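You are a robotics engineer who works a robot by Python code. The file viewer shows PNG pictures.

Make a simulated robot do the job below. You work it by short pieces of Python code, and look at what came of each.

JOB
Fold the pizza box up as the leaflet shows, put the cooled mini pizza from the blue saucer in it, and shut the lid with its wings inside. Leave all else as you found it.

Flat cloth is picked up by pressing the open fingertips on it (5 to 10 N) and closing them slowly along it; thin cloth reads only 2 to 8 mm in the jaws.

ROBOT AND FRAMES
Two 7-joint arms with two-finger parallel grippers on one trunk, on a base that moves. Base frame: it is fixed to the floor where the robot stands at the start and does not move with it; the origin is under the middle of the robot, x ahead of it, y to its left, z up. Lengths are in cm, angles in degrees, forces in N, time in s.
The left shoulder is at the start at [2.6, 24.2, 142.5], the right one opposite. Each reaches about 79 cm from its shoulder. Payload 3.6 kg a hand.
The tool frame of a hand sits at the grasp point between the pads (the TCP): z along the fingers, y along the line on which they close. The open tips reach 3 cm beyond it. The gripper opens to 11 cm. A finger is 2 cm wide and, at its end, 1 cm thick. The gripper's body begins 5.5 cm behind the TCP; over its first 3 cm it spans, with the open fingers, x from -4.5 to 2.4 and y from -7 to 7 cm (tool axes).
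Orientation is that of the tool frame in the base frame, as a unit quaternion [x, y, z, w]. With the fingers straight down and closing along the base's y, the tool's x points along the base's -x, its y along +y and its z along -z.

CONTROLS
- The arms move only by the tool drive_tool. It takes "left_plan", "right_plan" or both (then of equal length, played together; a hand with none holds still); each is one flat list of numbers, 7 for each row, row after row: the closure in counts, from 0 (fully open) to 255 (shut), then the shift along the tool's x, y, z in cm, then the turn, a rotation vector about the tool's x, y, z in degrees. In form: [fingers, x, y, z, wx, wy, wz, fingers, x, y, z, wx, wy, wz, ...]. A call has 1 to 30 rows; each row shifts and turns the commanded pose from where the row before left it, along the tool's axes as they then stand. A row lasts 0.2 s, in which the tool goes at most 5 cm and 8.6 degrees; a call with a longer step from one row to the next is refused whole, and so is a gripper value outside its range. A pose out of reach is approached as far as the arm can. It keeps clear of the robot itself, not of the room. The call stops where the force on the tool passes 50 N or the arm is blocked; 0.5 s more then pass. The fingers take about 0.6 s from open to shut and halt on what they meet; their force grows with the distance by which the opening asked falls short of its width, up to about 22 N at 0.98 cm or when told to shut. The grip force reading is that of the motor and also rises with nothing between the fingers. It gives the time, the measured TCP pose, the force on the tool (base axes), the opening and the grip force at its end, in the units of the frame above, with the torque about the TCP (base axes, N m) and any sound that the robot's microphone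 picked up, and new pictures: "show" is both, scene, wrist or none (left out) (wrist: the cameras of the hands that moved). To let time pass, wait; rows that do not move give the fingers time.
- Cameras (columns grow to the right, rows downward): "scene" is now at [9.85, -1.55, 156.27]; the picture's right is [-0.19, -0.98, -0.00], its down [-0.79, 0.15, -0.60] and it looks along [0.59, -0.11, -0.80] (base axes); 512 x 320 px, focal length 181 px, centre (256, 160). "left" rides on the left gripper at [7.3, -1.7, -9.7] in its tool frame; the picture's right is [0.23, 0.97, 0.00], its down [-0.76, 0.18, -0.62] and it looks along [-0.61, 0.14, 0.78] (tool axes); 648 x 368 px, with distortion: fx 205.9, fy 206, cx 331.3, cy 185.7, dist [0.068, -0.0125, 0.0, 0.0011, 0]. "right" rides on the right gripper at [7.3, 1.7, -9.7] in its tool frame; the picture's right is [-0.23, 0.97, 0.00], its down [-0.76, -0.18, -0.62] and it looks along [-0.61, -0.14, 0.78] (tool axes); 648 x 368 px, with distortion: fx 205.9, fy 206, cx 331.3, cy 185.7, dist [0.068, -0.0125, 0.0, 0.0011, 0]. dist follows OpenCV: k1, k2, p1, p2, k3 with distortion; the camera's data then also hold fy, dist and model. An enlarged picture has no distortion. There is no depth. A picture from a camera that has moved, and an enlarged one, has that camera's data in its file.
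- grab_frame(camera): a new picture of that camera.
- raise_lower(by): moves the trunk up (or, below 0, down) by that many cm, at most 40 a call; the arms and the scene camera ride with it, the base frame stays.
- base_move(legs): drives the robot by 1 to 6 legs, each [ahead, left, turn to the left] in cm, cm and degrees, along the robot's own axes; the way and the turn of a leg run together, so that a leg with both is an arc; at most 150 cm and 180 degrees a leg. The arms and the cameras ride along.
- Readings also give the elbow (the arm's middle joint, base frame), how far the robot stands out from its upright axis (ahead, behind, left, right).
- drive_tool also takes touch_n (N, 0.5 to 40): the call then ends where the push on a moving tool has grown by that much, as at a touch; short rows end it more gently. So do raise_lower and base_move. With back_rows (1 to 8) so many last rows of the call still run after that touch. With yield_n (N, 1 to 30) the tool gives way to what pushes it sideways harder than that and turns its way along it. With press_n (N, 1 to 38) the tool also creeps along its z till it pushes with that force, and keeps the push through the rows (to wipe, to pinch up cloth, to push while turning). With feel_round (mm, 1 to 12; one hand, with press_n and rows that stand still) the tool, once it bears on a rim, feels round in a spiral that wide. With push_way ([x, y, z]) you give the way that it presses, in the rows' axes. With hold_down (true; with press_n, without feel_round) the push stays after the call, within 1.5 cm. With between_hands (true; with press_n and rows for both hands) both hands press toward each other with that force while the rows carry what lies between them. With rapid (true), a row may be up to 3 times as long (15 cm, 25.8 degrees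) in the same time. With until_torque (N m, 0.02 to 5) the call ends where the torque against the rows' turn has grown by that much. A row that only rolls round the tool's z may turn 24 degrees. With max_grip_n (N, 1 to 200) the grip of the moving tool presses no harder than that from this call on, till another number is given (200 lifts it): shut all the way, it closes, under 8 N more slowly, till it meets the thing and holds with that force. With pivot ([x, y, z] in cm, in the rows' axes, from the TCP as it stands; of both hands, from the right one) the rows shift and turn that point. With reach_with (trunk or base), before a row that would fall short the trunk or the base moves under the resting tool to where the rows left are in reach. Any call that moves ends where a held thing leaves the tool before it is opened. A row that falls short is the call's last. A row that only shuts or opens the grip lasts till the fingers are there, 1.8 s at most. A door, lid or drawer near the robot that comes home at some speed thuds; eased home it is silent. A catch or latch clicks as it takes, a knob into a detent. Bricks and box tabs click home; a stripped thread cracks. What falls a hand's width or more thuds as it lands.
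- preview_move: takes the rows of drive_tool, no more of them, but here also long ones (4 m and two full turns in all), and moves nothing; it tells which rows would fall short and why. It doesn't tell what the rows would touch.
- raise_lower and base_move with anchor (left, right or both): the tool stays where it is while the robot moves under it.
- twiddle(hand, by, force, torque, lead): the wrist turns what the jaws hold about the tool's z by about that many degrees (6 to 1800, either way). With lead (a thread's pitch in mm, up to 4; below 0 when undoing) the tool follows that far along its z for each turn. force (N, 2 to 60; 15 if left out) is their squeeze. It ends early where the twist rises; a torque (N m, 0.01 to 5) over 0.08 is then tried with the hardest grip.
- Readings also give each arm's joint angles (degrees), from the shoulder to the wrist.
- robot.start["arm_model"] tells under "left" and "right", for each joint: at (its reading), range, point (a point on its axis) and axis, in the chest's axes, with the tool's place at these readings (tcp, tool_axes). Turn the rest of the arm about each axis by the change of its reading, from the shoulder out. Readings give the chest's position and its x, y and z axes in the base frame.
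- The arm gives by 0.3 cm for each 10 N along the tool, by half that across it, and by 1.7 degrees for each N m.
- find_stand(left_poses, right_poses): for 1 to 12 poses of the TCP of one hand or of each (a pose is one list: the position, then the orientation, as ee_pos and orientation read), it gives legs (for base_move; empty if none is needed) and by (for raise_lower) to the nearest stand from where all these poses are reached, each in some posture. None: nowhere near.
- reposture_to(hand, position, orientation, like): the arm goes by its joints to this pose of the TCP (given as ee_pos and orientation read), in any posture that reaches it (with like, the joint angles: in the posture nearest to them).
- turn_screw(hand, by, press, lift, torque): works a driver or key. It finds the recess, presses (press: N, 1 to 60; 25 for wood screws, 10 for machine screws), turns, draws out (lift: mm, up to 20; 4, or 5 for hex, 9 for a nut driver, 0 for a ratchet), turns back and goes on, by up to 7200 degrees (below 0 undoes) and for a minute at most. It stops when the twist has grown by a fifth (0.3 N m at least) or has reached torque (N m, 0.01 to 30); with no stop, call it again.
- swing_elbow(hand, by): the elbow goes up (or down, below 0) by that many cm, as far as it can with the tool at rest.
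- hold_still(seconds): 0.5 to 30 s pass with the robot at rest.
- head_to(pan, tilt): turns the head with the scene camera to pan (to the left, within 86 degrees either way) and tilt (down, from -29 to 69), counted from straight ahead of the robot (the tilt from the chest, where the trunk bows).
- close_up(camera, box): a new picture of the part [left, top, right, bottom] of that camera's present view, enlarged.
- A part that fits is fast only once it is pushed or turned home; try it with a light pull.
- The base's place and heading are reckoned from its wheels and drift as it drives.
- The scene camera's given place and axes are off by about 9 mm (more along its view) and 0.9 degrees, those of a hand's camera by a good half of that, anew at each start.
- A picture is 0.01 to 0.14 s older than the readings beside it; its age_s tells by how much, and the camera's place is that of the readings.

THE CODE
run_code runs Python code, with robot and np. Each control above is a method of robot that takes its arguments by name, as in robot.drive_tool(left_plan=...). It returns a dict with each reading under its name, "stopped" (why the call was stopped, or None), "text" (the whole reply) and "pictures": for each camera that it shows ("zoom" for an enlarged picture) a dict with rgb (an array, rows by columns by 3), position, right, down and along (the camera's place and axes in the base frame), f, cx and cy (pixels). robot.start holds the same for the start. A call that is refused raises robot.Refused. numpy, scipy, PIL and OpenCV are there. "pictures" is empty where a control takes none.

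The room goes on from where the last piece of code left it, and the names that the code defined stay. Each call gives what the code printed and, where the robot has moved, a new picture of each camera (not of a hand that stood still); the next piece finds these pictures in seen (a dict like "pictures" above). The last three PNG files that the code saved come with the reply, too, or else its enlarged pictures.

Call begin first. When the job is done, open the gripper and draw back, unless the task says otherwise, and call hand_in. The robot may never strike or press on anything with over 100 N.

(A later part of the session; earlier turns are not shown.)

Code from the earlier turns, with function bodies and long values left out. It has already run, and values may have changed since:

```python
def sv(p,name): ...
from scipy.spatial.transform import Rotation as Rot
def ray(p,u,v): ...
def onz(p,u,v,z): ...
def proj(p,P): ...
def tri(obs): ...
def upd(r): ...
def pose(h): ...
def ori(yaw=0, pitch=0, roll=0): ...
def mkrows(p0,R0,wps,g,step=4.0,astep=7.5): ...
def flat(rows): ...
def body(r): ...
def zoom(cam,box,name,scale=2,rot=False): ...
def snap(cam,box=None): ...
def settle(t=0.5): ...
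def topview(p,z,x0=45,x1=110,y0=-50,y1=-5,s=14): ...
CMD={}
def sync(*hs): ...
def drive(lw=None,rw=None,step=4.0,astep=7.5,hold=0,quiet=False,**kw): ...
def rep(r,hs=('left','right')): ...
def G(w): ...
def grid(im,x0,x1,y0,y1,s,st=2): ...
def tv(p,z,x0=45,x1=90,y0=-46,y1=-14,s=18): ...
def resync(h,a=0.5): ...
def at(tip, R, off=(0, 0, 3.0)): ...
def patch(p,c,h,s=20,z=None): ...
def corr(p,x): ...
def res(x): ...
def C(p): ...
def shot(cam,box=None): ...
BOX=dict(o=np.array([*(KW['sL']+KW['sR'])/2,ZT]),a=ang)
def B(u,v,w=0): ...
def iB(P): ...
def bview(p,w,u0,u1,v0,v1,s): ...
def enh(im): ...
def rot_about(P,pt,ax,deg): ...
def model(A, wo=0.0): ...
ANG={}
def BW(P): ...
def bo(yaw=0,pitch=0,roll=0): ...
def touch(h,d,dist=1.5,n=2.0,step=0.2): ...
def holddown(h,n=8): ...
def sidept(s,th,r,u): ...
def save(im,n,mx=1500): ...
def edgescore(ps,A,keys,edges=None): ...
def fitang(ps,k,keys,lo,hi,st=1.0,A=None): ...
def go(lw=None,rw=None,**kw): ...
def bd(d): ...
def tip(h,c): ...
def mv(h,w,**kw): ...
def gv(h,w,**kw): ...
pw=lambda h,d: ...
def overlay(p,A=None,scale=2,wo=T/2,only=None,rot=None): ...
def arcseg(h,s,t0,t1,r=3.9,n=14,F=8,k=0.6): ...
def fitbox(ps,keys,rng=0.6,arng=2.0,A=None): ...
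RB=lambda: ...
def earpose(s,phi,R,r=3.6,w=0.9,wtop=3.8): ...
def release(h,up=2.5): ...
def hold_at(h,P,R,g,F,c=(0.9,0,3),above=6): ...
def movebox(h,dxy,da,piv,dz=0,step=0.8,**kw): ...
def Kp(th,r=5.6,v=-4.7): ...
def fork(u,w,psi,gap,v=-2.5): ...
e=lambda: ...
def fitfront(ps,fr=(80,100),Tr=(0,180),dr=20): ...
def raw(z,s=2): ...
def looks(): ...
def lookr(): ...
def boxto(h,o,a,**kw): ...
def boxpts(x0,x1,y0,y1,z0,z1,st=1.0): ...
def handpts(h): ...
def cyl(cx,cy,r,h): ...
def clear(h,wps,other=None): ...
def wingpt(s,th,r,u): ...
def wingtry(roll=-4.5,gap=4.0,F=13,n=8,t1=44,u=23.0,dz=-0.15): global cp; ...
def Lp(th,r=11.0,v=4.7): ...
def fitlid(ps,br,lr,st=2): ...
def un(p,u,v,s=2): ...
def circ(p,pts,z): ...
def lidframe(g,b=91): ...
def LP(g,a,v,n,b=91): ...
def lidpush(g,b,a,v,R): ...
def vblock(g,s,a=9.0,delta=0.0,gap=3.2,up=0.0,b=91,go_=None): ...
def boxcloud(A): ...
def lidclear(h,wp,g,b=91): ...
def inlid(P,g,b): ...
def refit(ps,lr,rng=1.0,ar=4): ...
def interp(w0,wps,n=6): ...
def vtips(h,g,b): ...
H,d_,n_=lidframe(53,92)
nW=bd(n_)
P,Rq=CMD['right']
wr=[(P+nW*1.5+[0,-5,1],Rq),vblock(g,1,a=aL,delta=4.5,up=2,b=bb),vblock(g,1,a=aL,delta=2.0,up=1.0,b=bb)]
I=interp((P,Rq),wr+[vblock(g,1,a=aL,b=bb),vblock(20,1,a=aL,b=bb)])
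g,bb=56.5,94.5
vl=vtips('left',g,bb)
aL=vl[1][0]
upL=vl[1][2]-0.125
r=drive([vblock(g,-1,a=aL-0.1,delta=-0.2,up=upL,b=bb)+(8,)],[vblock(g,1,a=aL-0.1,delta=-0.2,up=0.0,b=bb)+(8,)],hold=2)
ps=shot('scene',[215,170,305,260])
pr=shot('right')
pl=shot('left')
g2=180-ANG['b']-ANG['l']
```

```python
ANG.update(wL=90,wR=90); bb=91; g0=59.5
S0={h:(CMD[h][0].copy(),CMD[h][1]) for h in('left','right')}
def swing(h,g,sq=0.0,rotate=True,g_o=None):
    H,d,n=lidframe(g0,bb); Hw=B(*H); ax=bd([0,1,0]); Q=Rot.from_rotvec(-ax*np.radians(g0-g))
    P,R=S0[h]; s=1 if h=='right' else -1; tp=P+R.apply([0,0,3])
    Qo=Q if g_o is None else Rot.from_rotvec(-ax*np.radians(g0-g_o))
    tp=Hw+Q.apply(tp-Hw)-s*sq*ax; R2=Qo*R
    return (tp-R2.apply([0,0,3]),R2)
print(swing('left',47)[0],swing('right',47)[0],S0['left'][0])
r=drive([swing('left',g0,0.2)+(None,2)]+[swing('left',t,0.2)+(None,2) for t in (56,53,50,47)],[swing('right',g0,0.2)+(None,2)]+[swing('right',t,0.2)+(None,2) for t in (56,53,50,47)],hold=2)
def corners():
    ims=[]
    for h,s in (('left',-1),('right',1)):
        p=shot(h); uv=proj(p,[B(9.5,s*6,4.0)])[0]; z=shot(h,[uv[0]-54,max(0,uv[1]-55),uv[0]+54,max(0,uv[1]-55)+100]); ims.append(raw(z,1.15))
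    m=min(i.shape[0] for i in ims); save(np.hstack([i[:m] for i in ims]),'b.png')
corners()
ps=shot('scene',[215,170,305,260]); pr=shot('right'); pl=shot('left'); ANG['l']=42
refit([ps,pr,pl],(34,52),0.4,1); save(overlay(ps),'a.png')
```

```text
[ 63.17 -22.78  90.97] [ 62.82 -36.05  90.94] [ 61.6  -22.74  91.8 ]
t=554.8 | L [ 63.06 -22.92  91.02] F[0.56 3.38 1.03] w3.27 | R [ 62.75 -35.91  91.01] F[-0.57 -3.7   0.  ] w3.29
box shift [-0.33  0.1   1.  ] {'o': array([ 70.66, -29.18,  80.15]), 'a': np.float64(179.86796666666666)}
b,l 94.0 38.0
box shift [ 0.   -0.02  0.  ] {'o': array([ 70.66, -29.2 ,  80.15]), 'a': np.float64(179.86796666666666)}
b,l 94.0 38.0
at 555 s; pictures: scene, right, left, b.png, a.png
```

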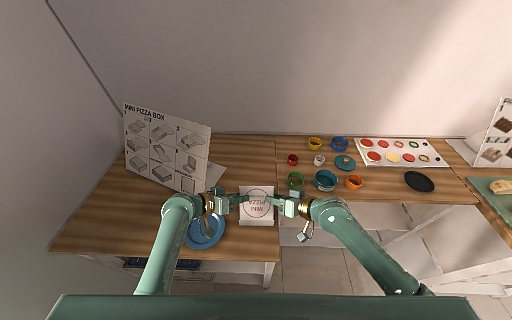

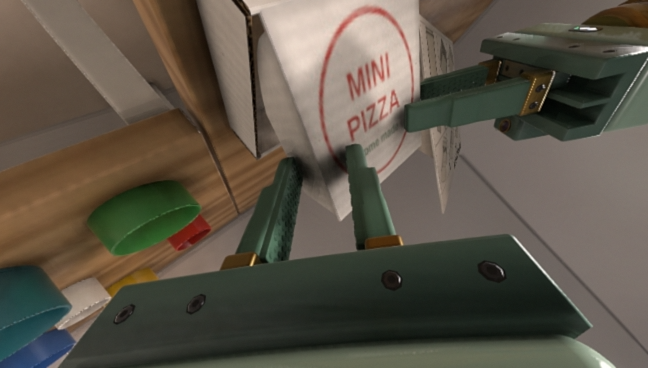

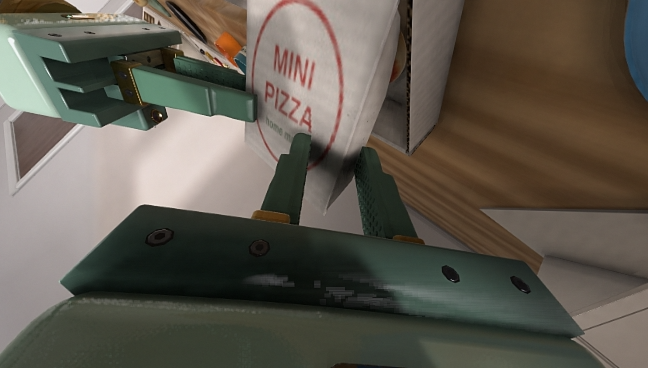

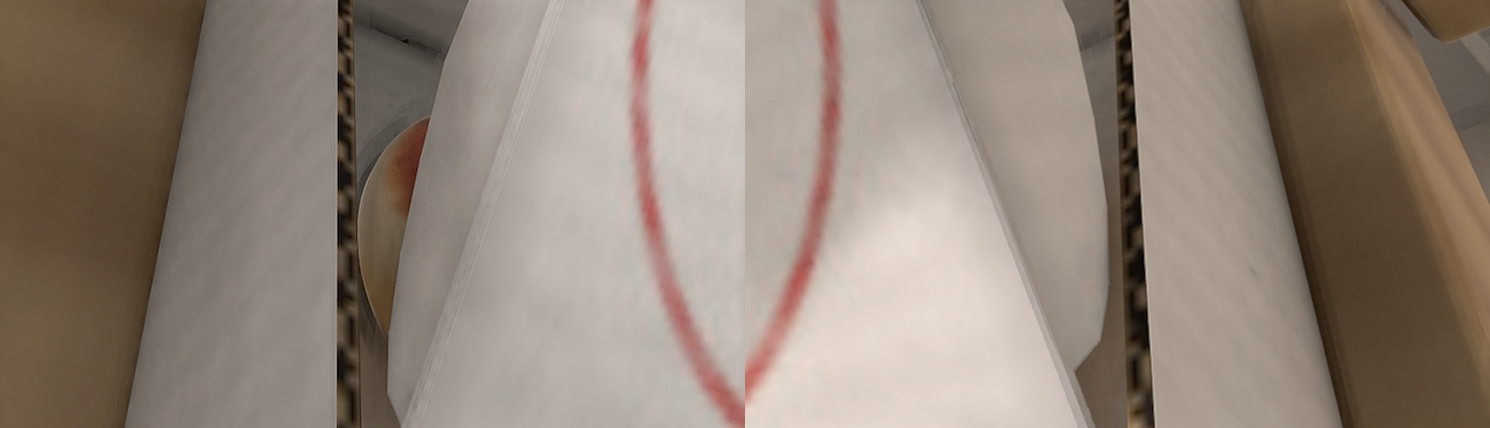

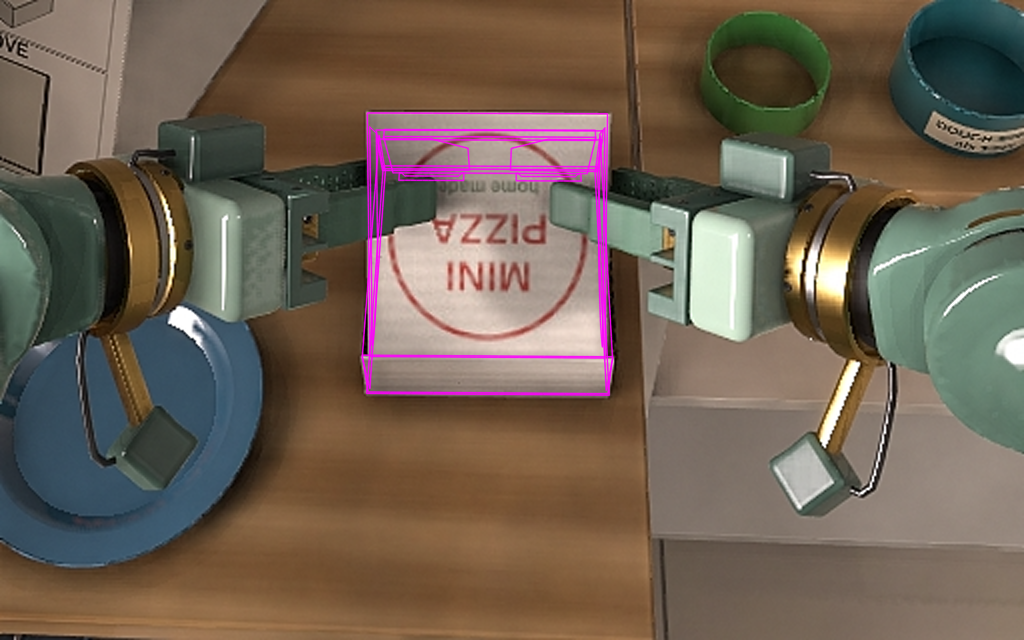

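```python
wl=[swing('left',t,0.15)+(None,2) for t in (43,39,35,31,28)]; wr=[swing('right',t,0.15)+(None,2) for t in (43,39,35,31,28)]
clear('left',wl+[swing('left',t,-1.6,g_o=30) for t in (28,15,0)]); clear('right',wr+[swing('right',t,-1.6,g_o=30) for t in (28,15,0)])
r=drive(wl,wr,hold=2)
corners()
ps=shot('scene',[215,170,305,260]); pr=shot('right'); pl=shot('left'); ANG['l']=58
refit([ps,pr,pl],(50,68),0.4,1); save(overlay(ps),'a.png')
```

```text
left {'saucer': 0.3, 'leaf': 3.2, 'zmin': 2.6}
right {'green': 6.0, 'zmin': 3.1}
t=557.2 | L [ 65.19 -22.69  88.68] F[-0.22  2.48  1.53] w3.26 | R [ 64.76 -36.01  89.06] F[-0.07 -2.36 -0.95] w3.3
box shift [ 0.12  0.   -0.5 ] {'o': array([ 70.78, -29.25,  80.15]), 'a': np.float64(179.36796666666666)}
b,l 94.0 56.0
box shift [ 0.01  0.01 -0.2 ] {'o': array([ 70.79, -29.26,  80.15]), 'a': np.float64(179.16796666666667)}
b,l 94.0 56.0
at 557 s; pictures: scene, right, left, b.png, a.png
```

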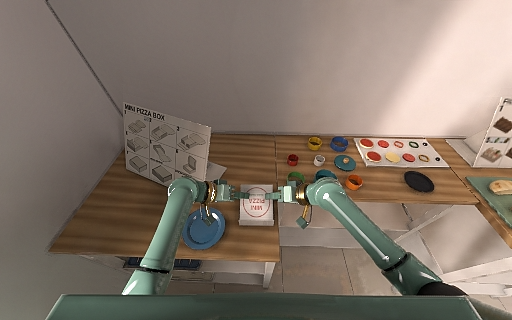

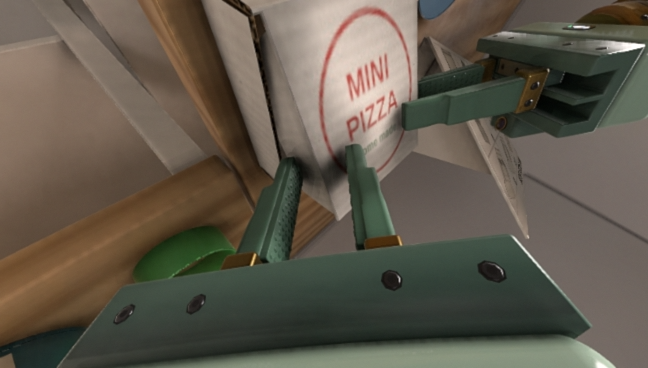

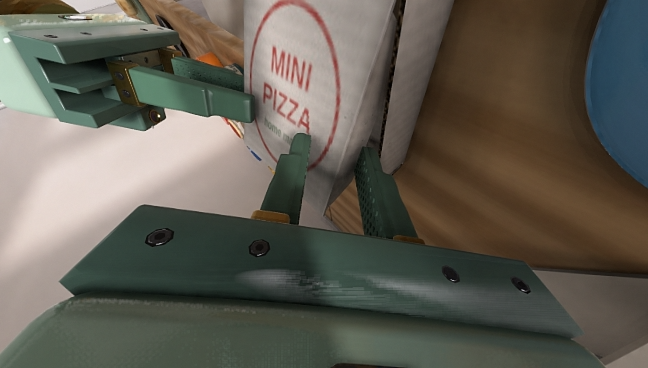

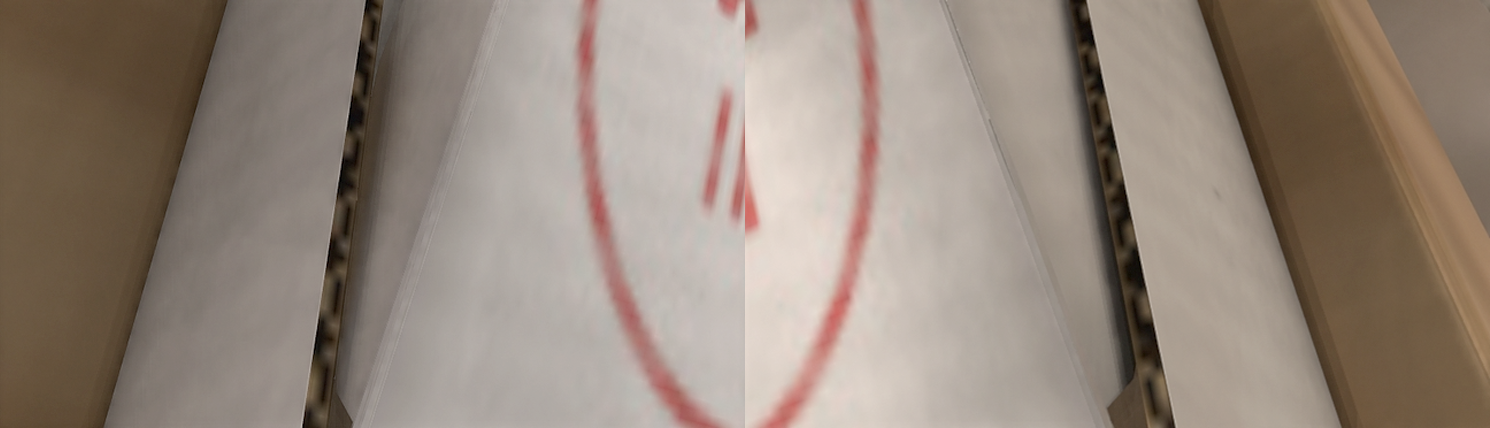

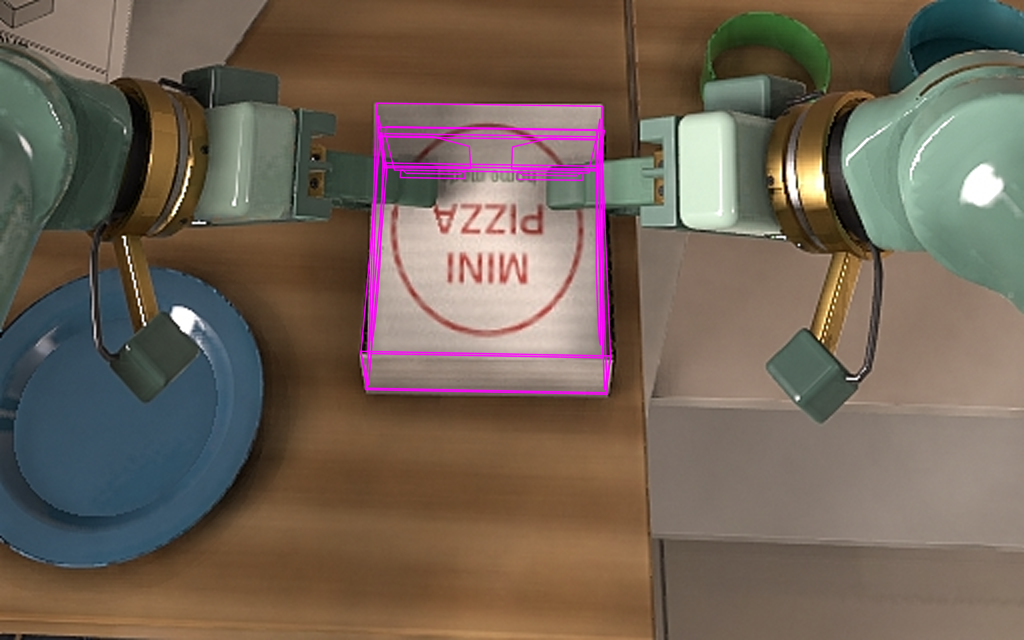

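```python
r=drive([swing('left',28,-1.2)+(None,6)],[swing('right',28,-1.2)+(None,6)],hold=2)
sync('left'); P,Rq=CMD['left']; H,d_,n_=lidframe(30,93); nW=bd(n_)
Rl=ori(-90.8,22,0)
wl=[(P+nW*1.5+[0,1.5,0],Rq),(P+nW*4.5+[0,1,0],Rq,255),(lidpush(30,93,8.5,-1.8,Rl)[0]+[0,0,3],Rl)]
clear('left',interp((P,Rq),wl+[lidpush(30,93,8.5,-1.8,Rl),lidpush(0,91,8.5,-1.8,Rl)]))
go(wl,None,step=1.5,hold=1); rep(r)
corners()
ps=shot('scene',[215,170,305,260]); pr=shot('right'); pl=shot('left'); ANG.update(wL=86,wR=86)
refit([ps,pr,pl],(48,68),0.4,1); save(overlay(ps),'a.png')
```

```text
t=559.0 | L [ 65.26 -21.56  89.  ] F[-0.13  0.15  0.26] w3.17 | R [ 64.82 -37.28  88.93] F[ 0.09 -0.03  0.55] w3.21
left {'saucer': 4.5, 'leaf': 4.6, 'zmin': 7.0, 'hand': 7.7}
t=562.9 | L [ 65.47 -26.11  94.85] F[ 0.2 -0.3 -0.1] w0.0
t=559.0 | L [ 65.26 -21.56  89.  ] F[-0.13  0.15  0.26] w3.17 | R [ 64.82 -37.28  88.93] F[ 0.09 -0.03  0.55] w3.21
box shift [ 0.12 -0.25 -0.3 ] {'o': array([ 70.91, -29.54,  80.15]), 'a': np.float64(178.86796666666666)}
b,l 94.0 58.0
box shift [-0.01  0.07  0.13] {'o': array([ 70.9 , -29.46,  80.15]), 'a': np.float64(179.0013)}
b,l 94.0 58.0
at 563 s; pictures: scene, right, left, b.png, a.png
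```

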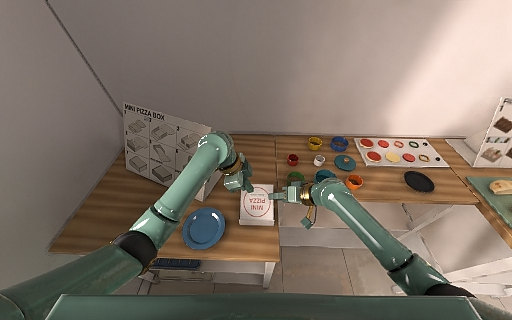

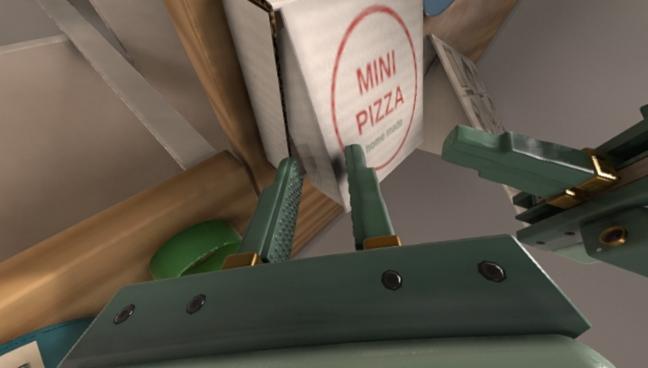

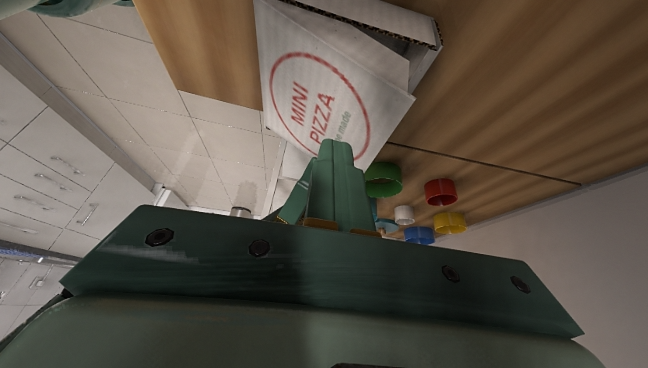

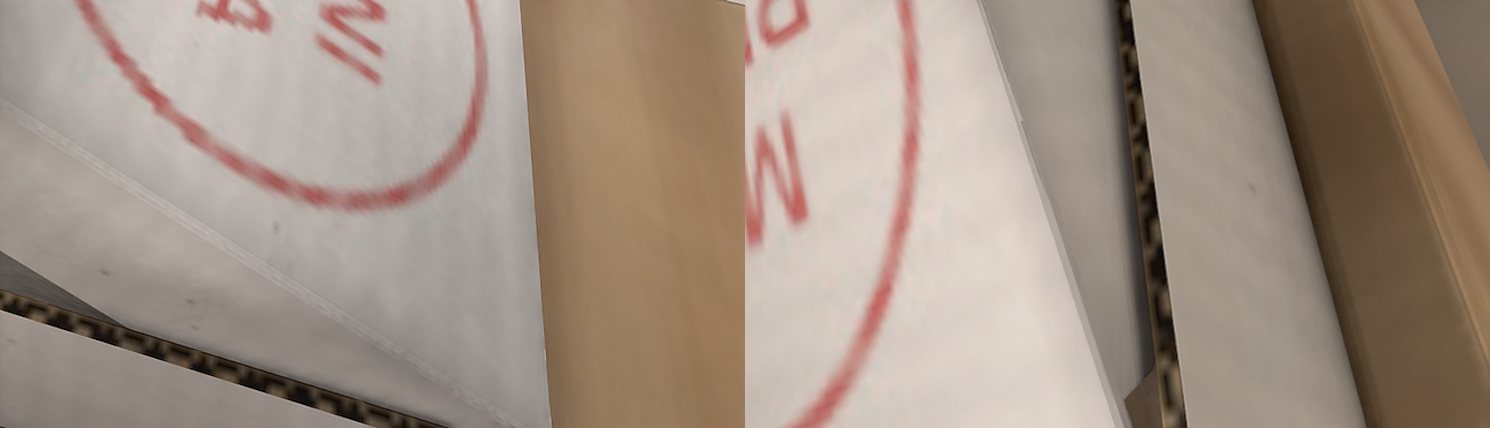

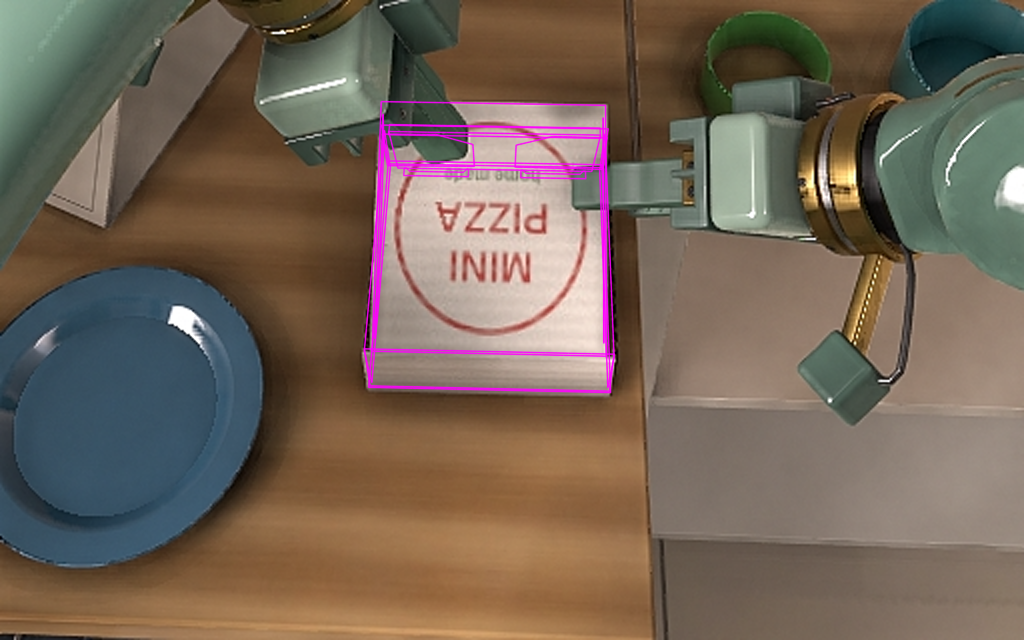

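```python
Rl=ori(-91,22,0)
r=drive([lidpush(t,93,8.5,-1.8,Rl) for t in (30,26,22)],None,step=0.5,hold=1)
sync('right'); P,Rq=CMD['right']
go(None,[(P+nW*1.5+[0,-2.5,0],Rq),(at(B(6,12,7),ori(89,30,0)),ori(89,30,0),0)],step=1.5,hold=1)
r=drive([lidpush(t,92,8.5,-1.8,Rl) for t in (17,12,8)],None,step=0.4,hold=2)
ps=shot('scene',[225,170,295,240]); pr=shot('right'); pl=shot('left'); ANG['l']=80
refit([ps,pr,pl],(72,90),0.4,1); save(raw(ps),'a.png')
uv=proj(pr,[B(6,4,3.5)])[0]; z=shot('right',[uv[0]-110,uv[1]-60,uv[0]+110,uv[1]+60]); save(raw(z),'b.png')
```

```text
t=565.3 | L [ 66.02 -26.44  90.84] F[1.2 0.  2.2] w0.0
t=568.4 | R [ 64.74 -42.96  89.8 ] F[-0.5 -0.3 -0.1] w10.95
t=570.3 | L [ 66.9  -26.4   88.74] F[-0.75  0.27  1.64] w0.0
box shift [0.21 0.02 0.08] {'o': array([ 71.1 , -29.43,  80.15]), 'a': np.float64(179.08463333333333)}
b,l 92.0 78.0
box shift [ 0.05  0.03 -0.5 ] {'o': array([ 71.16, -29.45,  80.15]), 'a': np.float64(178.58463333333333)}
b,l 92.0 78.0
at 570 s; pictures: scene, right, left, a.png, b.png
```

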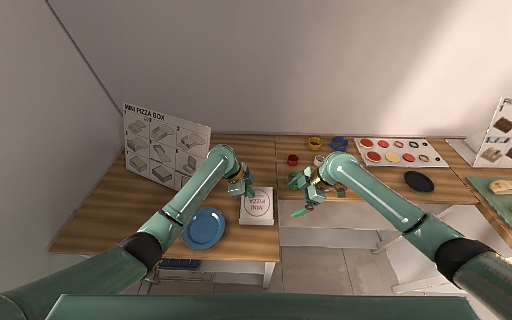

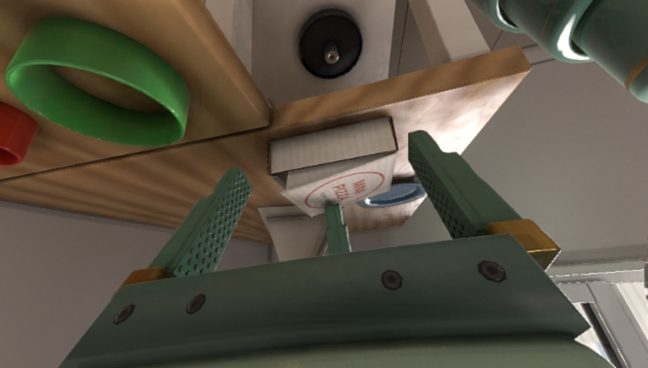

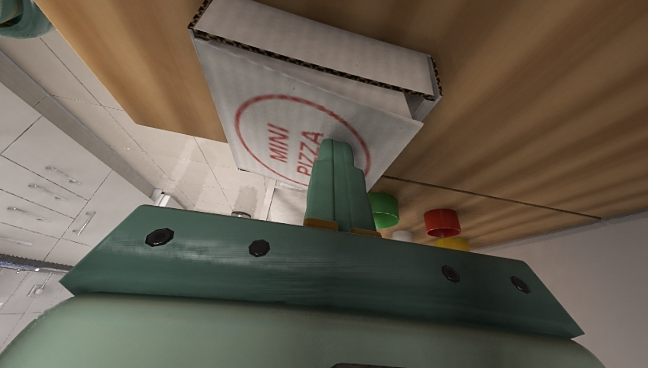

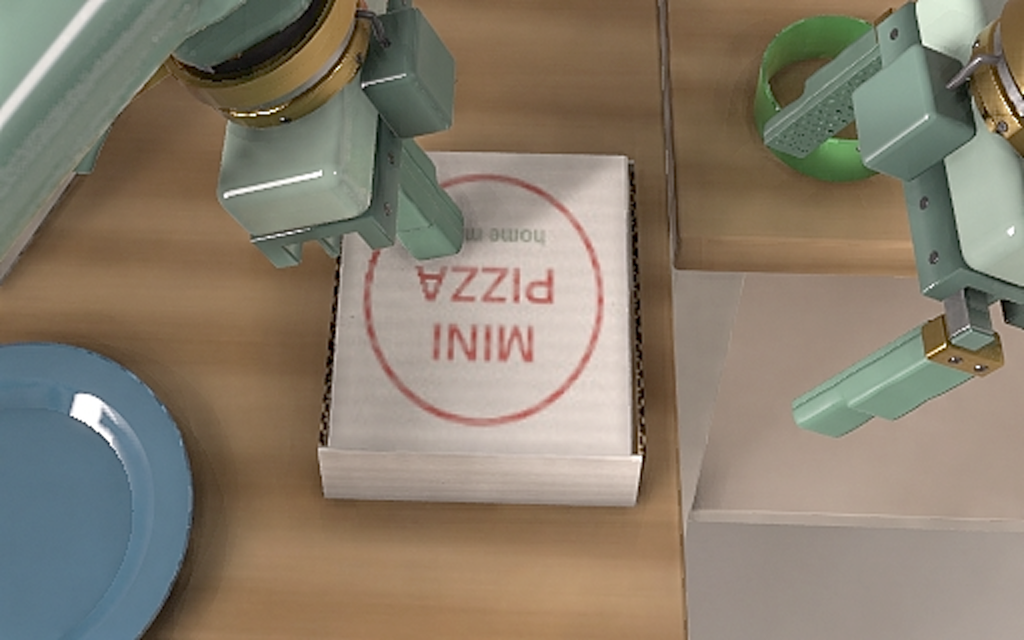

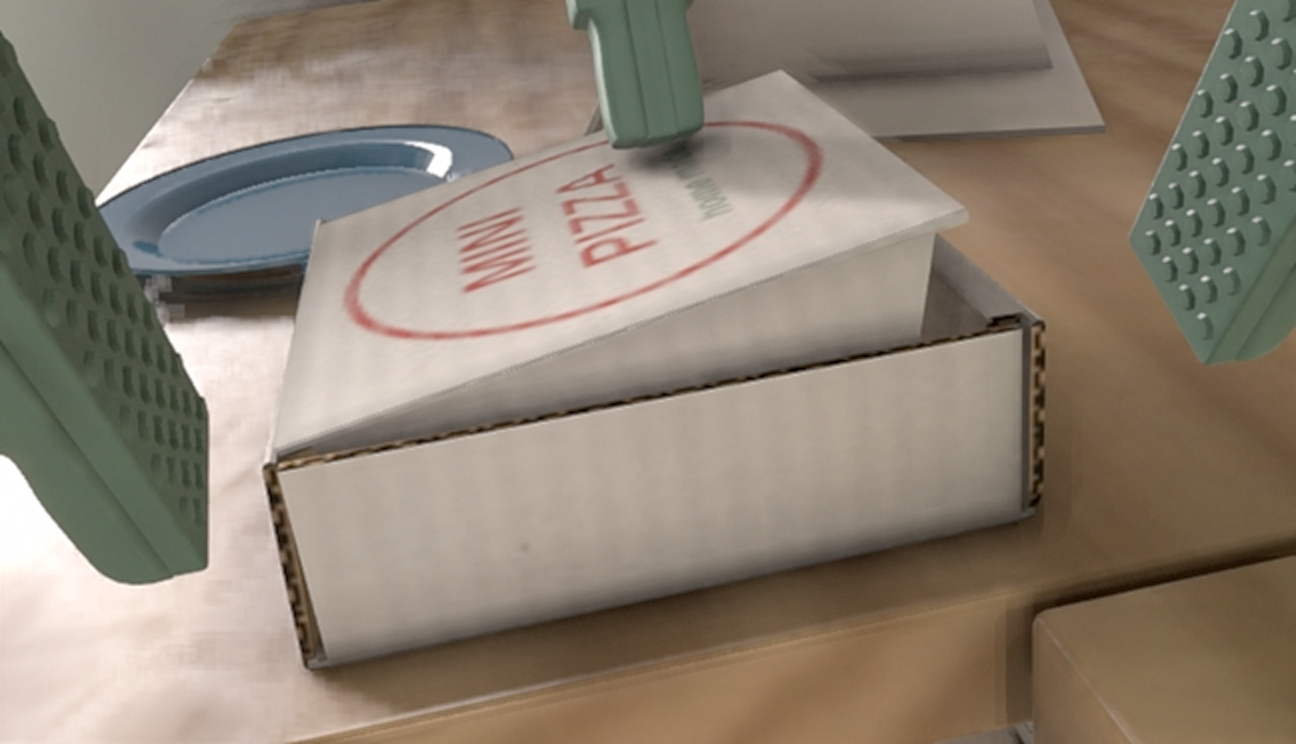

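```python
print(ANG, BOX)
print(pose('left'), pose('right'))
z=shot('scene',[225,170,295,240]); save(raw(z),'a.png')
z2=shot('right',None); save(raw(z2),'b.png')
z3=shot('left',None); save(raw(z3),'c.png')
```

```text
{'sR': 89, 'sL': 89, 'eL': 90, 'eR': 90, 't': 90, 'i': 90, 'f': 88, 'wR': 86, 'wL': 86, 'b': 92.0, 'l': 78.0} {'o': array([ 71.16, -29.45,  80.15]), 'a': np.float64(178.58463333333333)}
(array([ 66.9 , -26.4 ,  88.74]), Rotation.from_matrix(array([[ 0.02,  1.  , -0.01],
                            [ 0.93, -0.02, -0.38],
                            [-0.38, -0.  , -0.93]]))) (array([ 64.72, -42.96,  89.8 ]), Rotation.from_matrix(array([[-0.01, -1.  ,  0.01],
                            [-0.87,  0.02,  0.5 ],
                            [-0.5 , -0.  , -0.87]])))
at 570 s; pictures: a.png, b.png, c.png
```

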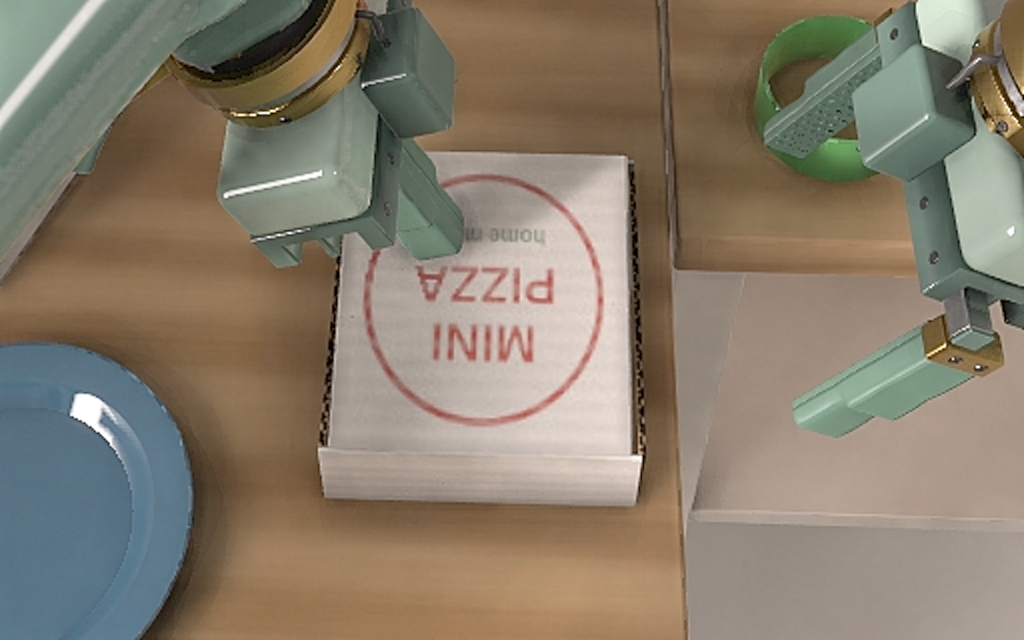

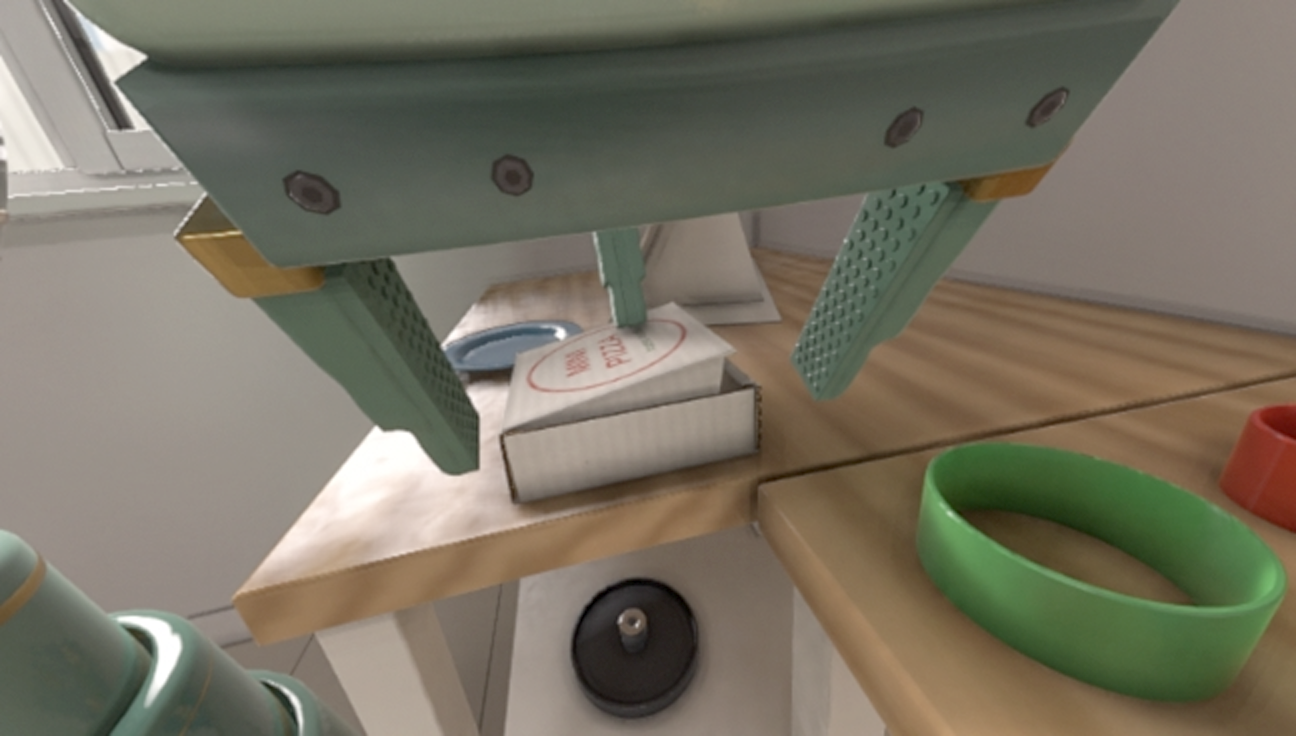

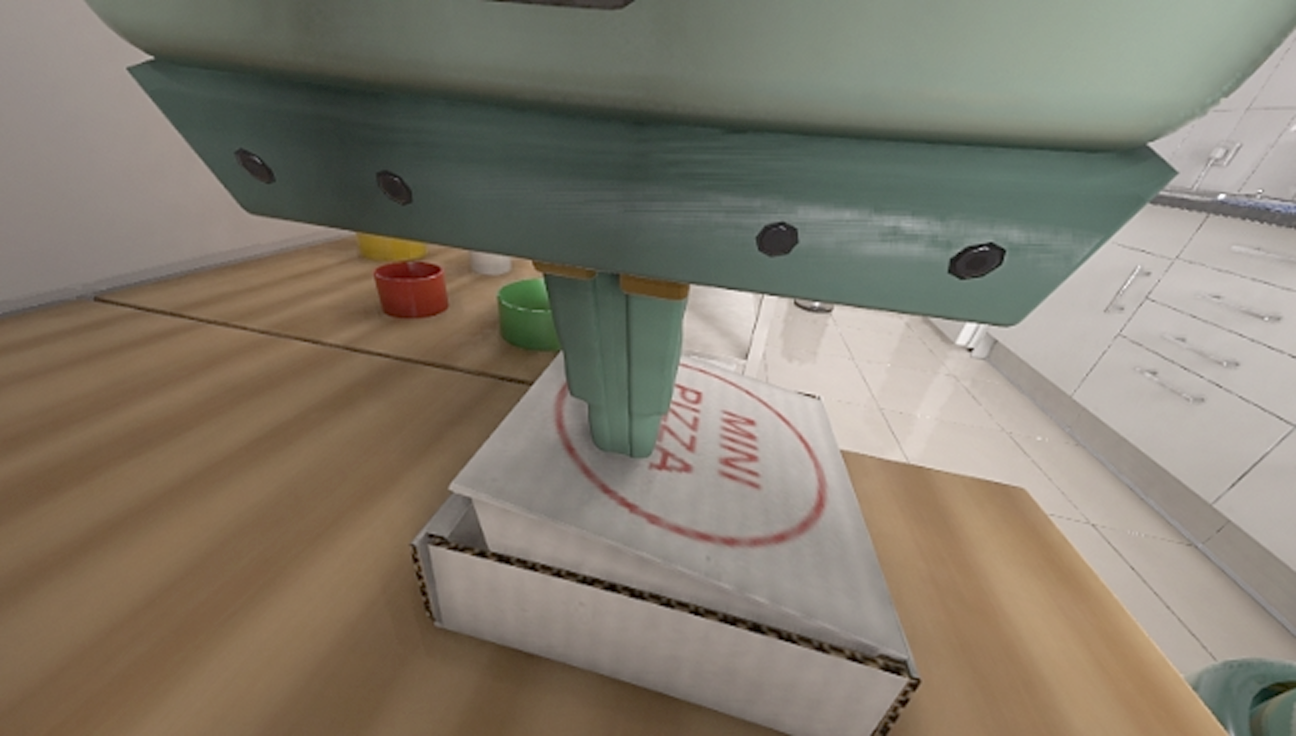

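```python
Rl=ori(-91,22,0)
print(CMD['left'][0], lidpush(10,92,8.5,-1.8,Rl)[0], lidpush(3,92,8.4,-1.8,Rl)[0])
r=drive([lidpush(t,92,8.45,-1.8,Rl) for t in (6,3)],None,step=0.3,hold=3)
z=shot('scene',[225,170,295,240]); save(raw(z),'a.png')
z2=shot('right',[230,120,410,260]); save(raw(z2),'b.png')
z3=shot('left',[180,160,480,368]); save(raw(z3),'c.png')
```

```text
[ 66.87 -26.47  88.73] [ 67.08 -26.43  89.05] [ 67.17 -26.43  87.93]
t=571.8 | L [ 67.25 -26.29  87.93] F[-0.2   0.31  1.64] w0.0
at 572 s; pictures: scene, left, a.png, b.png, c.png
```

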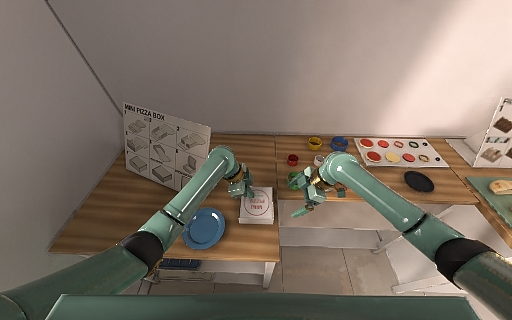

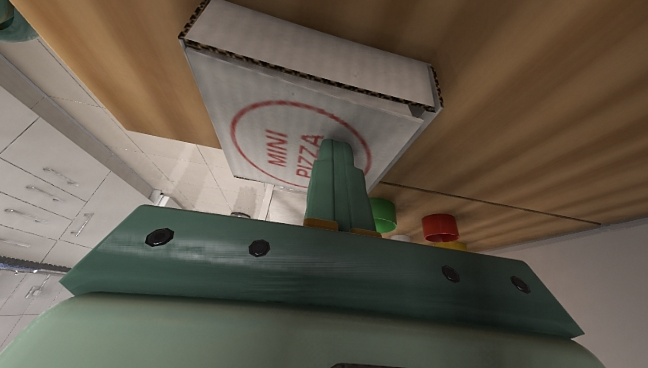

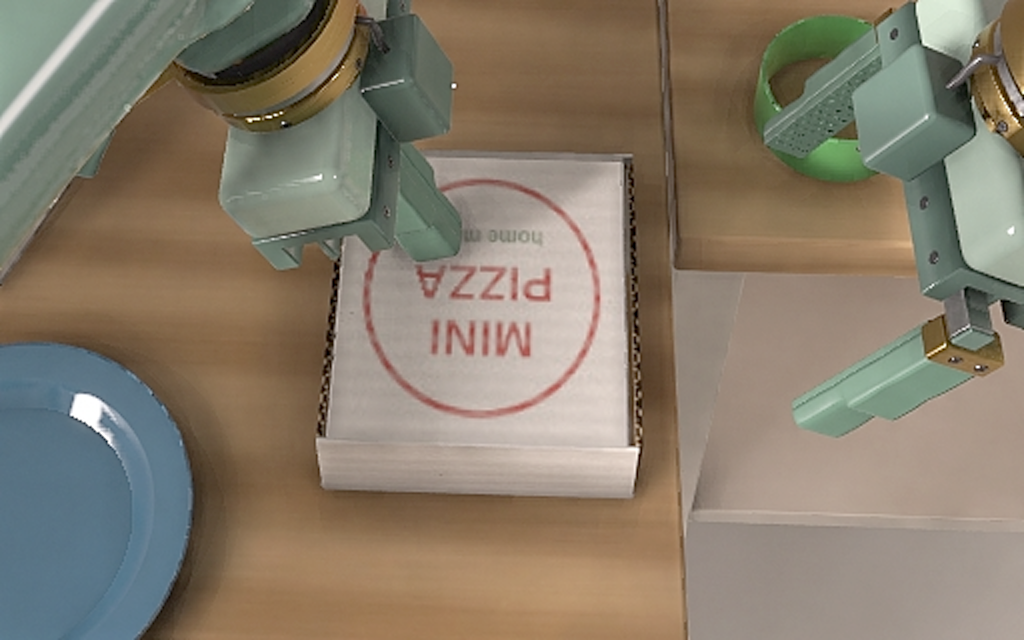

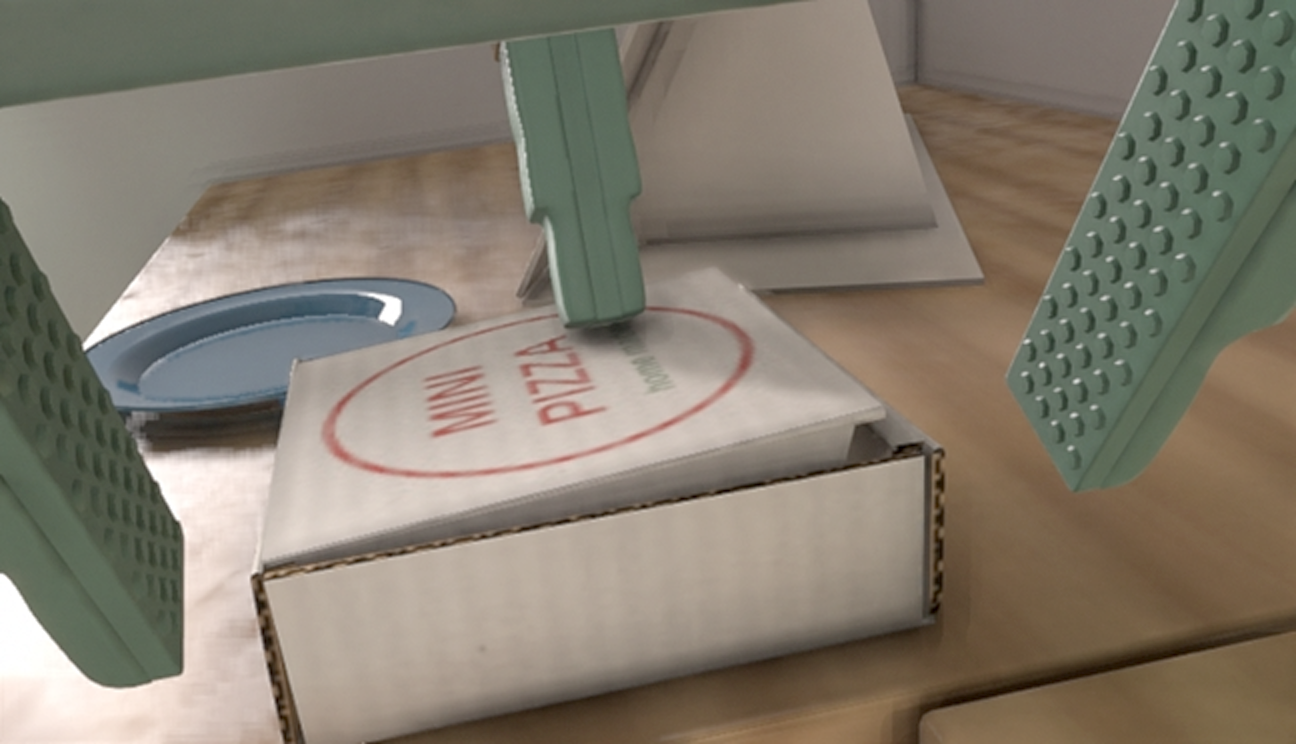

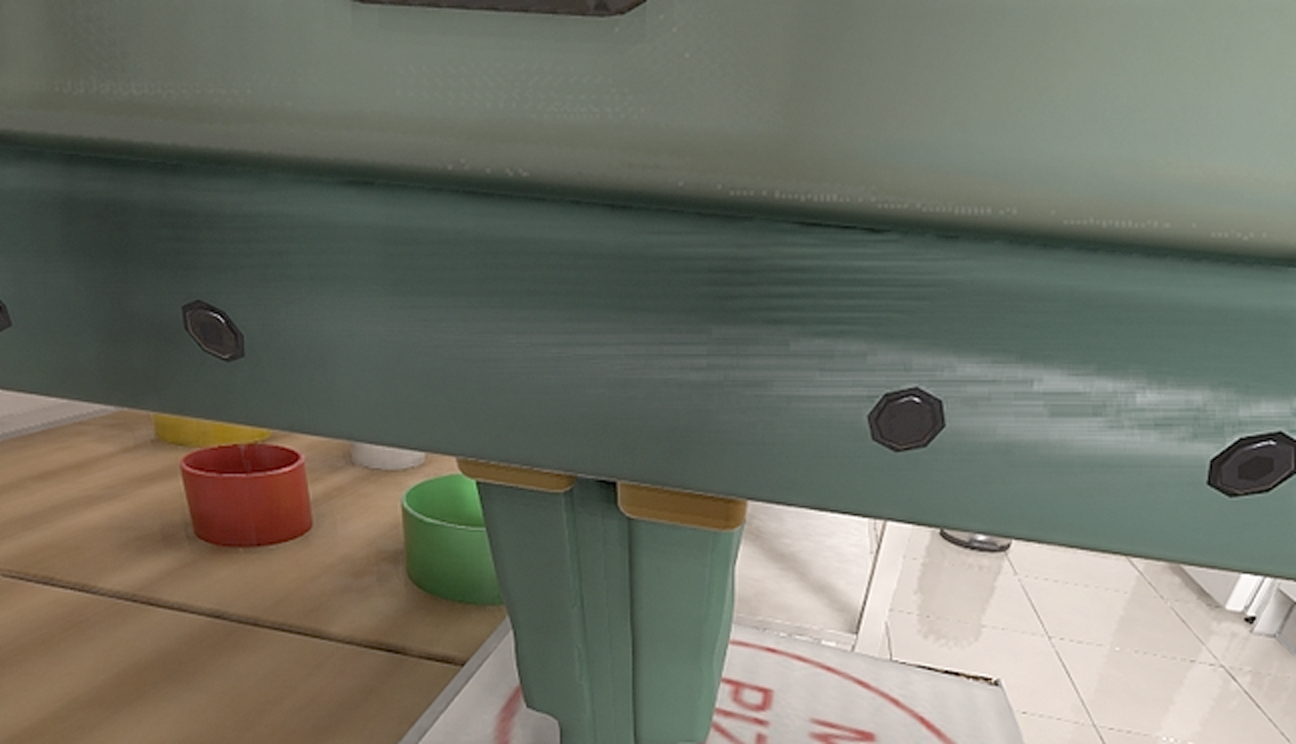

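```python
p=CMD['left'][0].copy()
r=drive([(p+[0.02,0,-0.6],Rl)],None,step=0.2,hold=3)
z=shot('scene',[225,170,295,240]); save(raw(z),'a.png')
z2=shot('right',[230,120,410,260]); save(raw(z2),'b.png')
z3=shot('left',[170,0,470,200]); save(raw(z3),'c.png')
```

```text
t=573.3 | L [ 67.18 -26.41  87.53] F[ 0.77 -0.78  1.76] w0.0
at 573 s; pictures: scene, left, a.png, b.png, c.png
```

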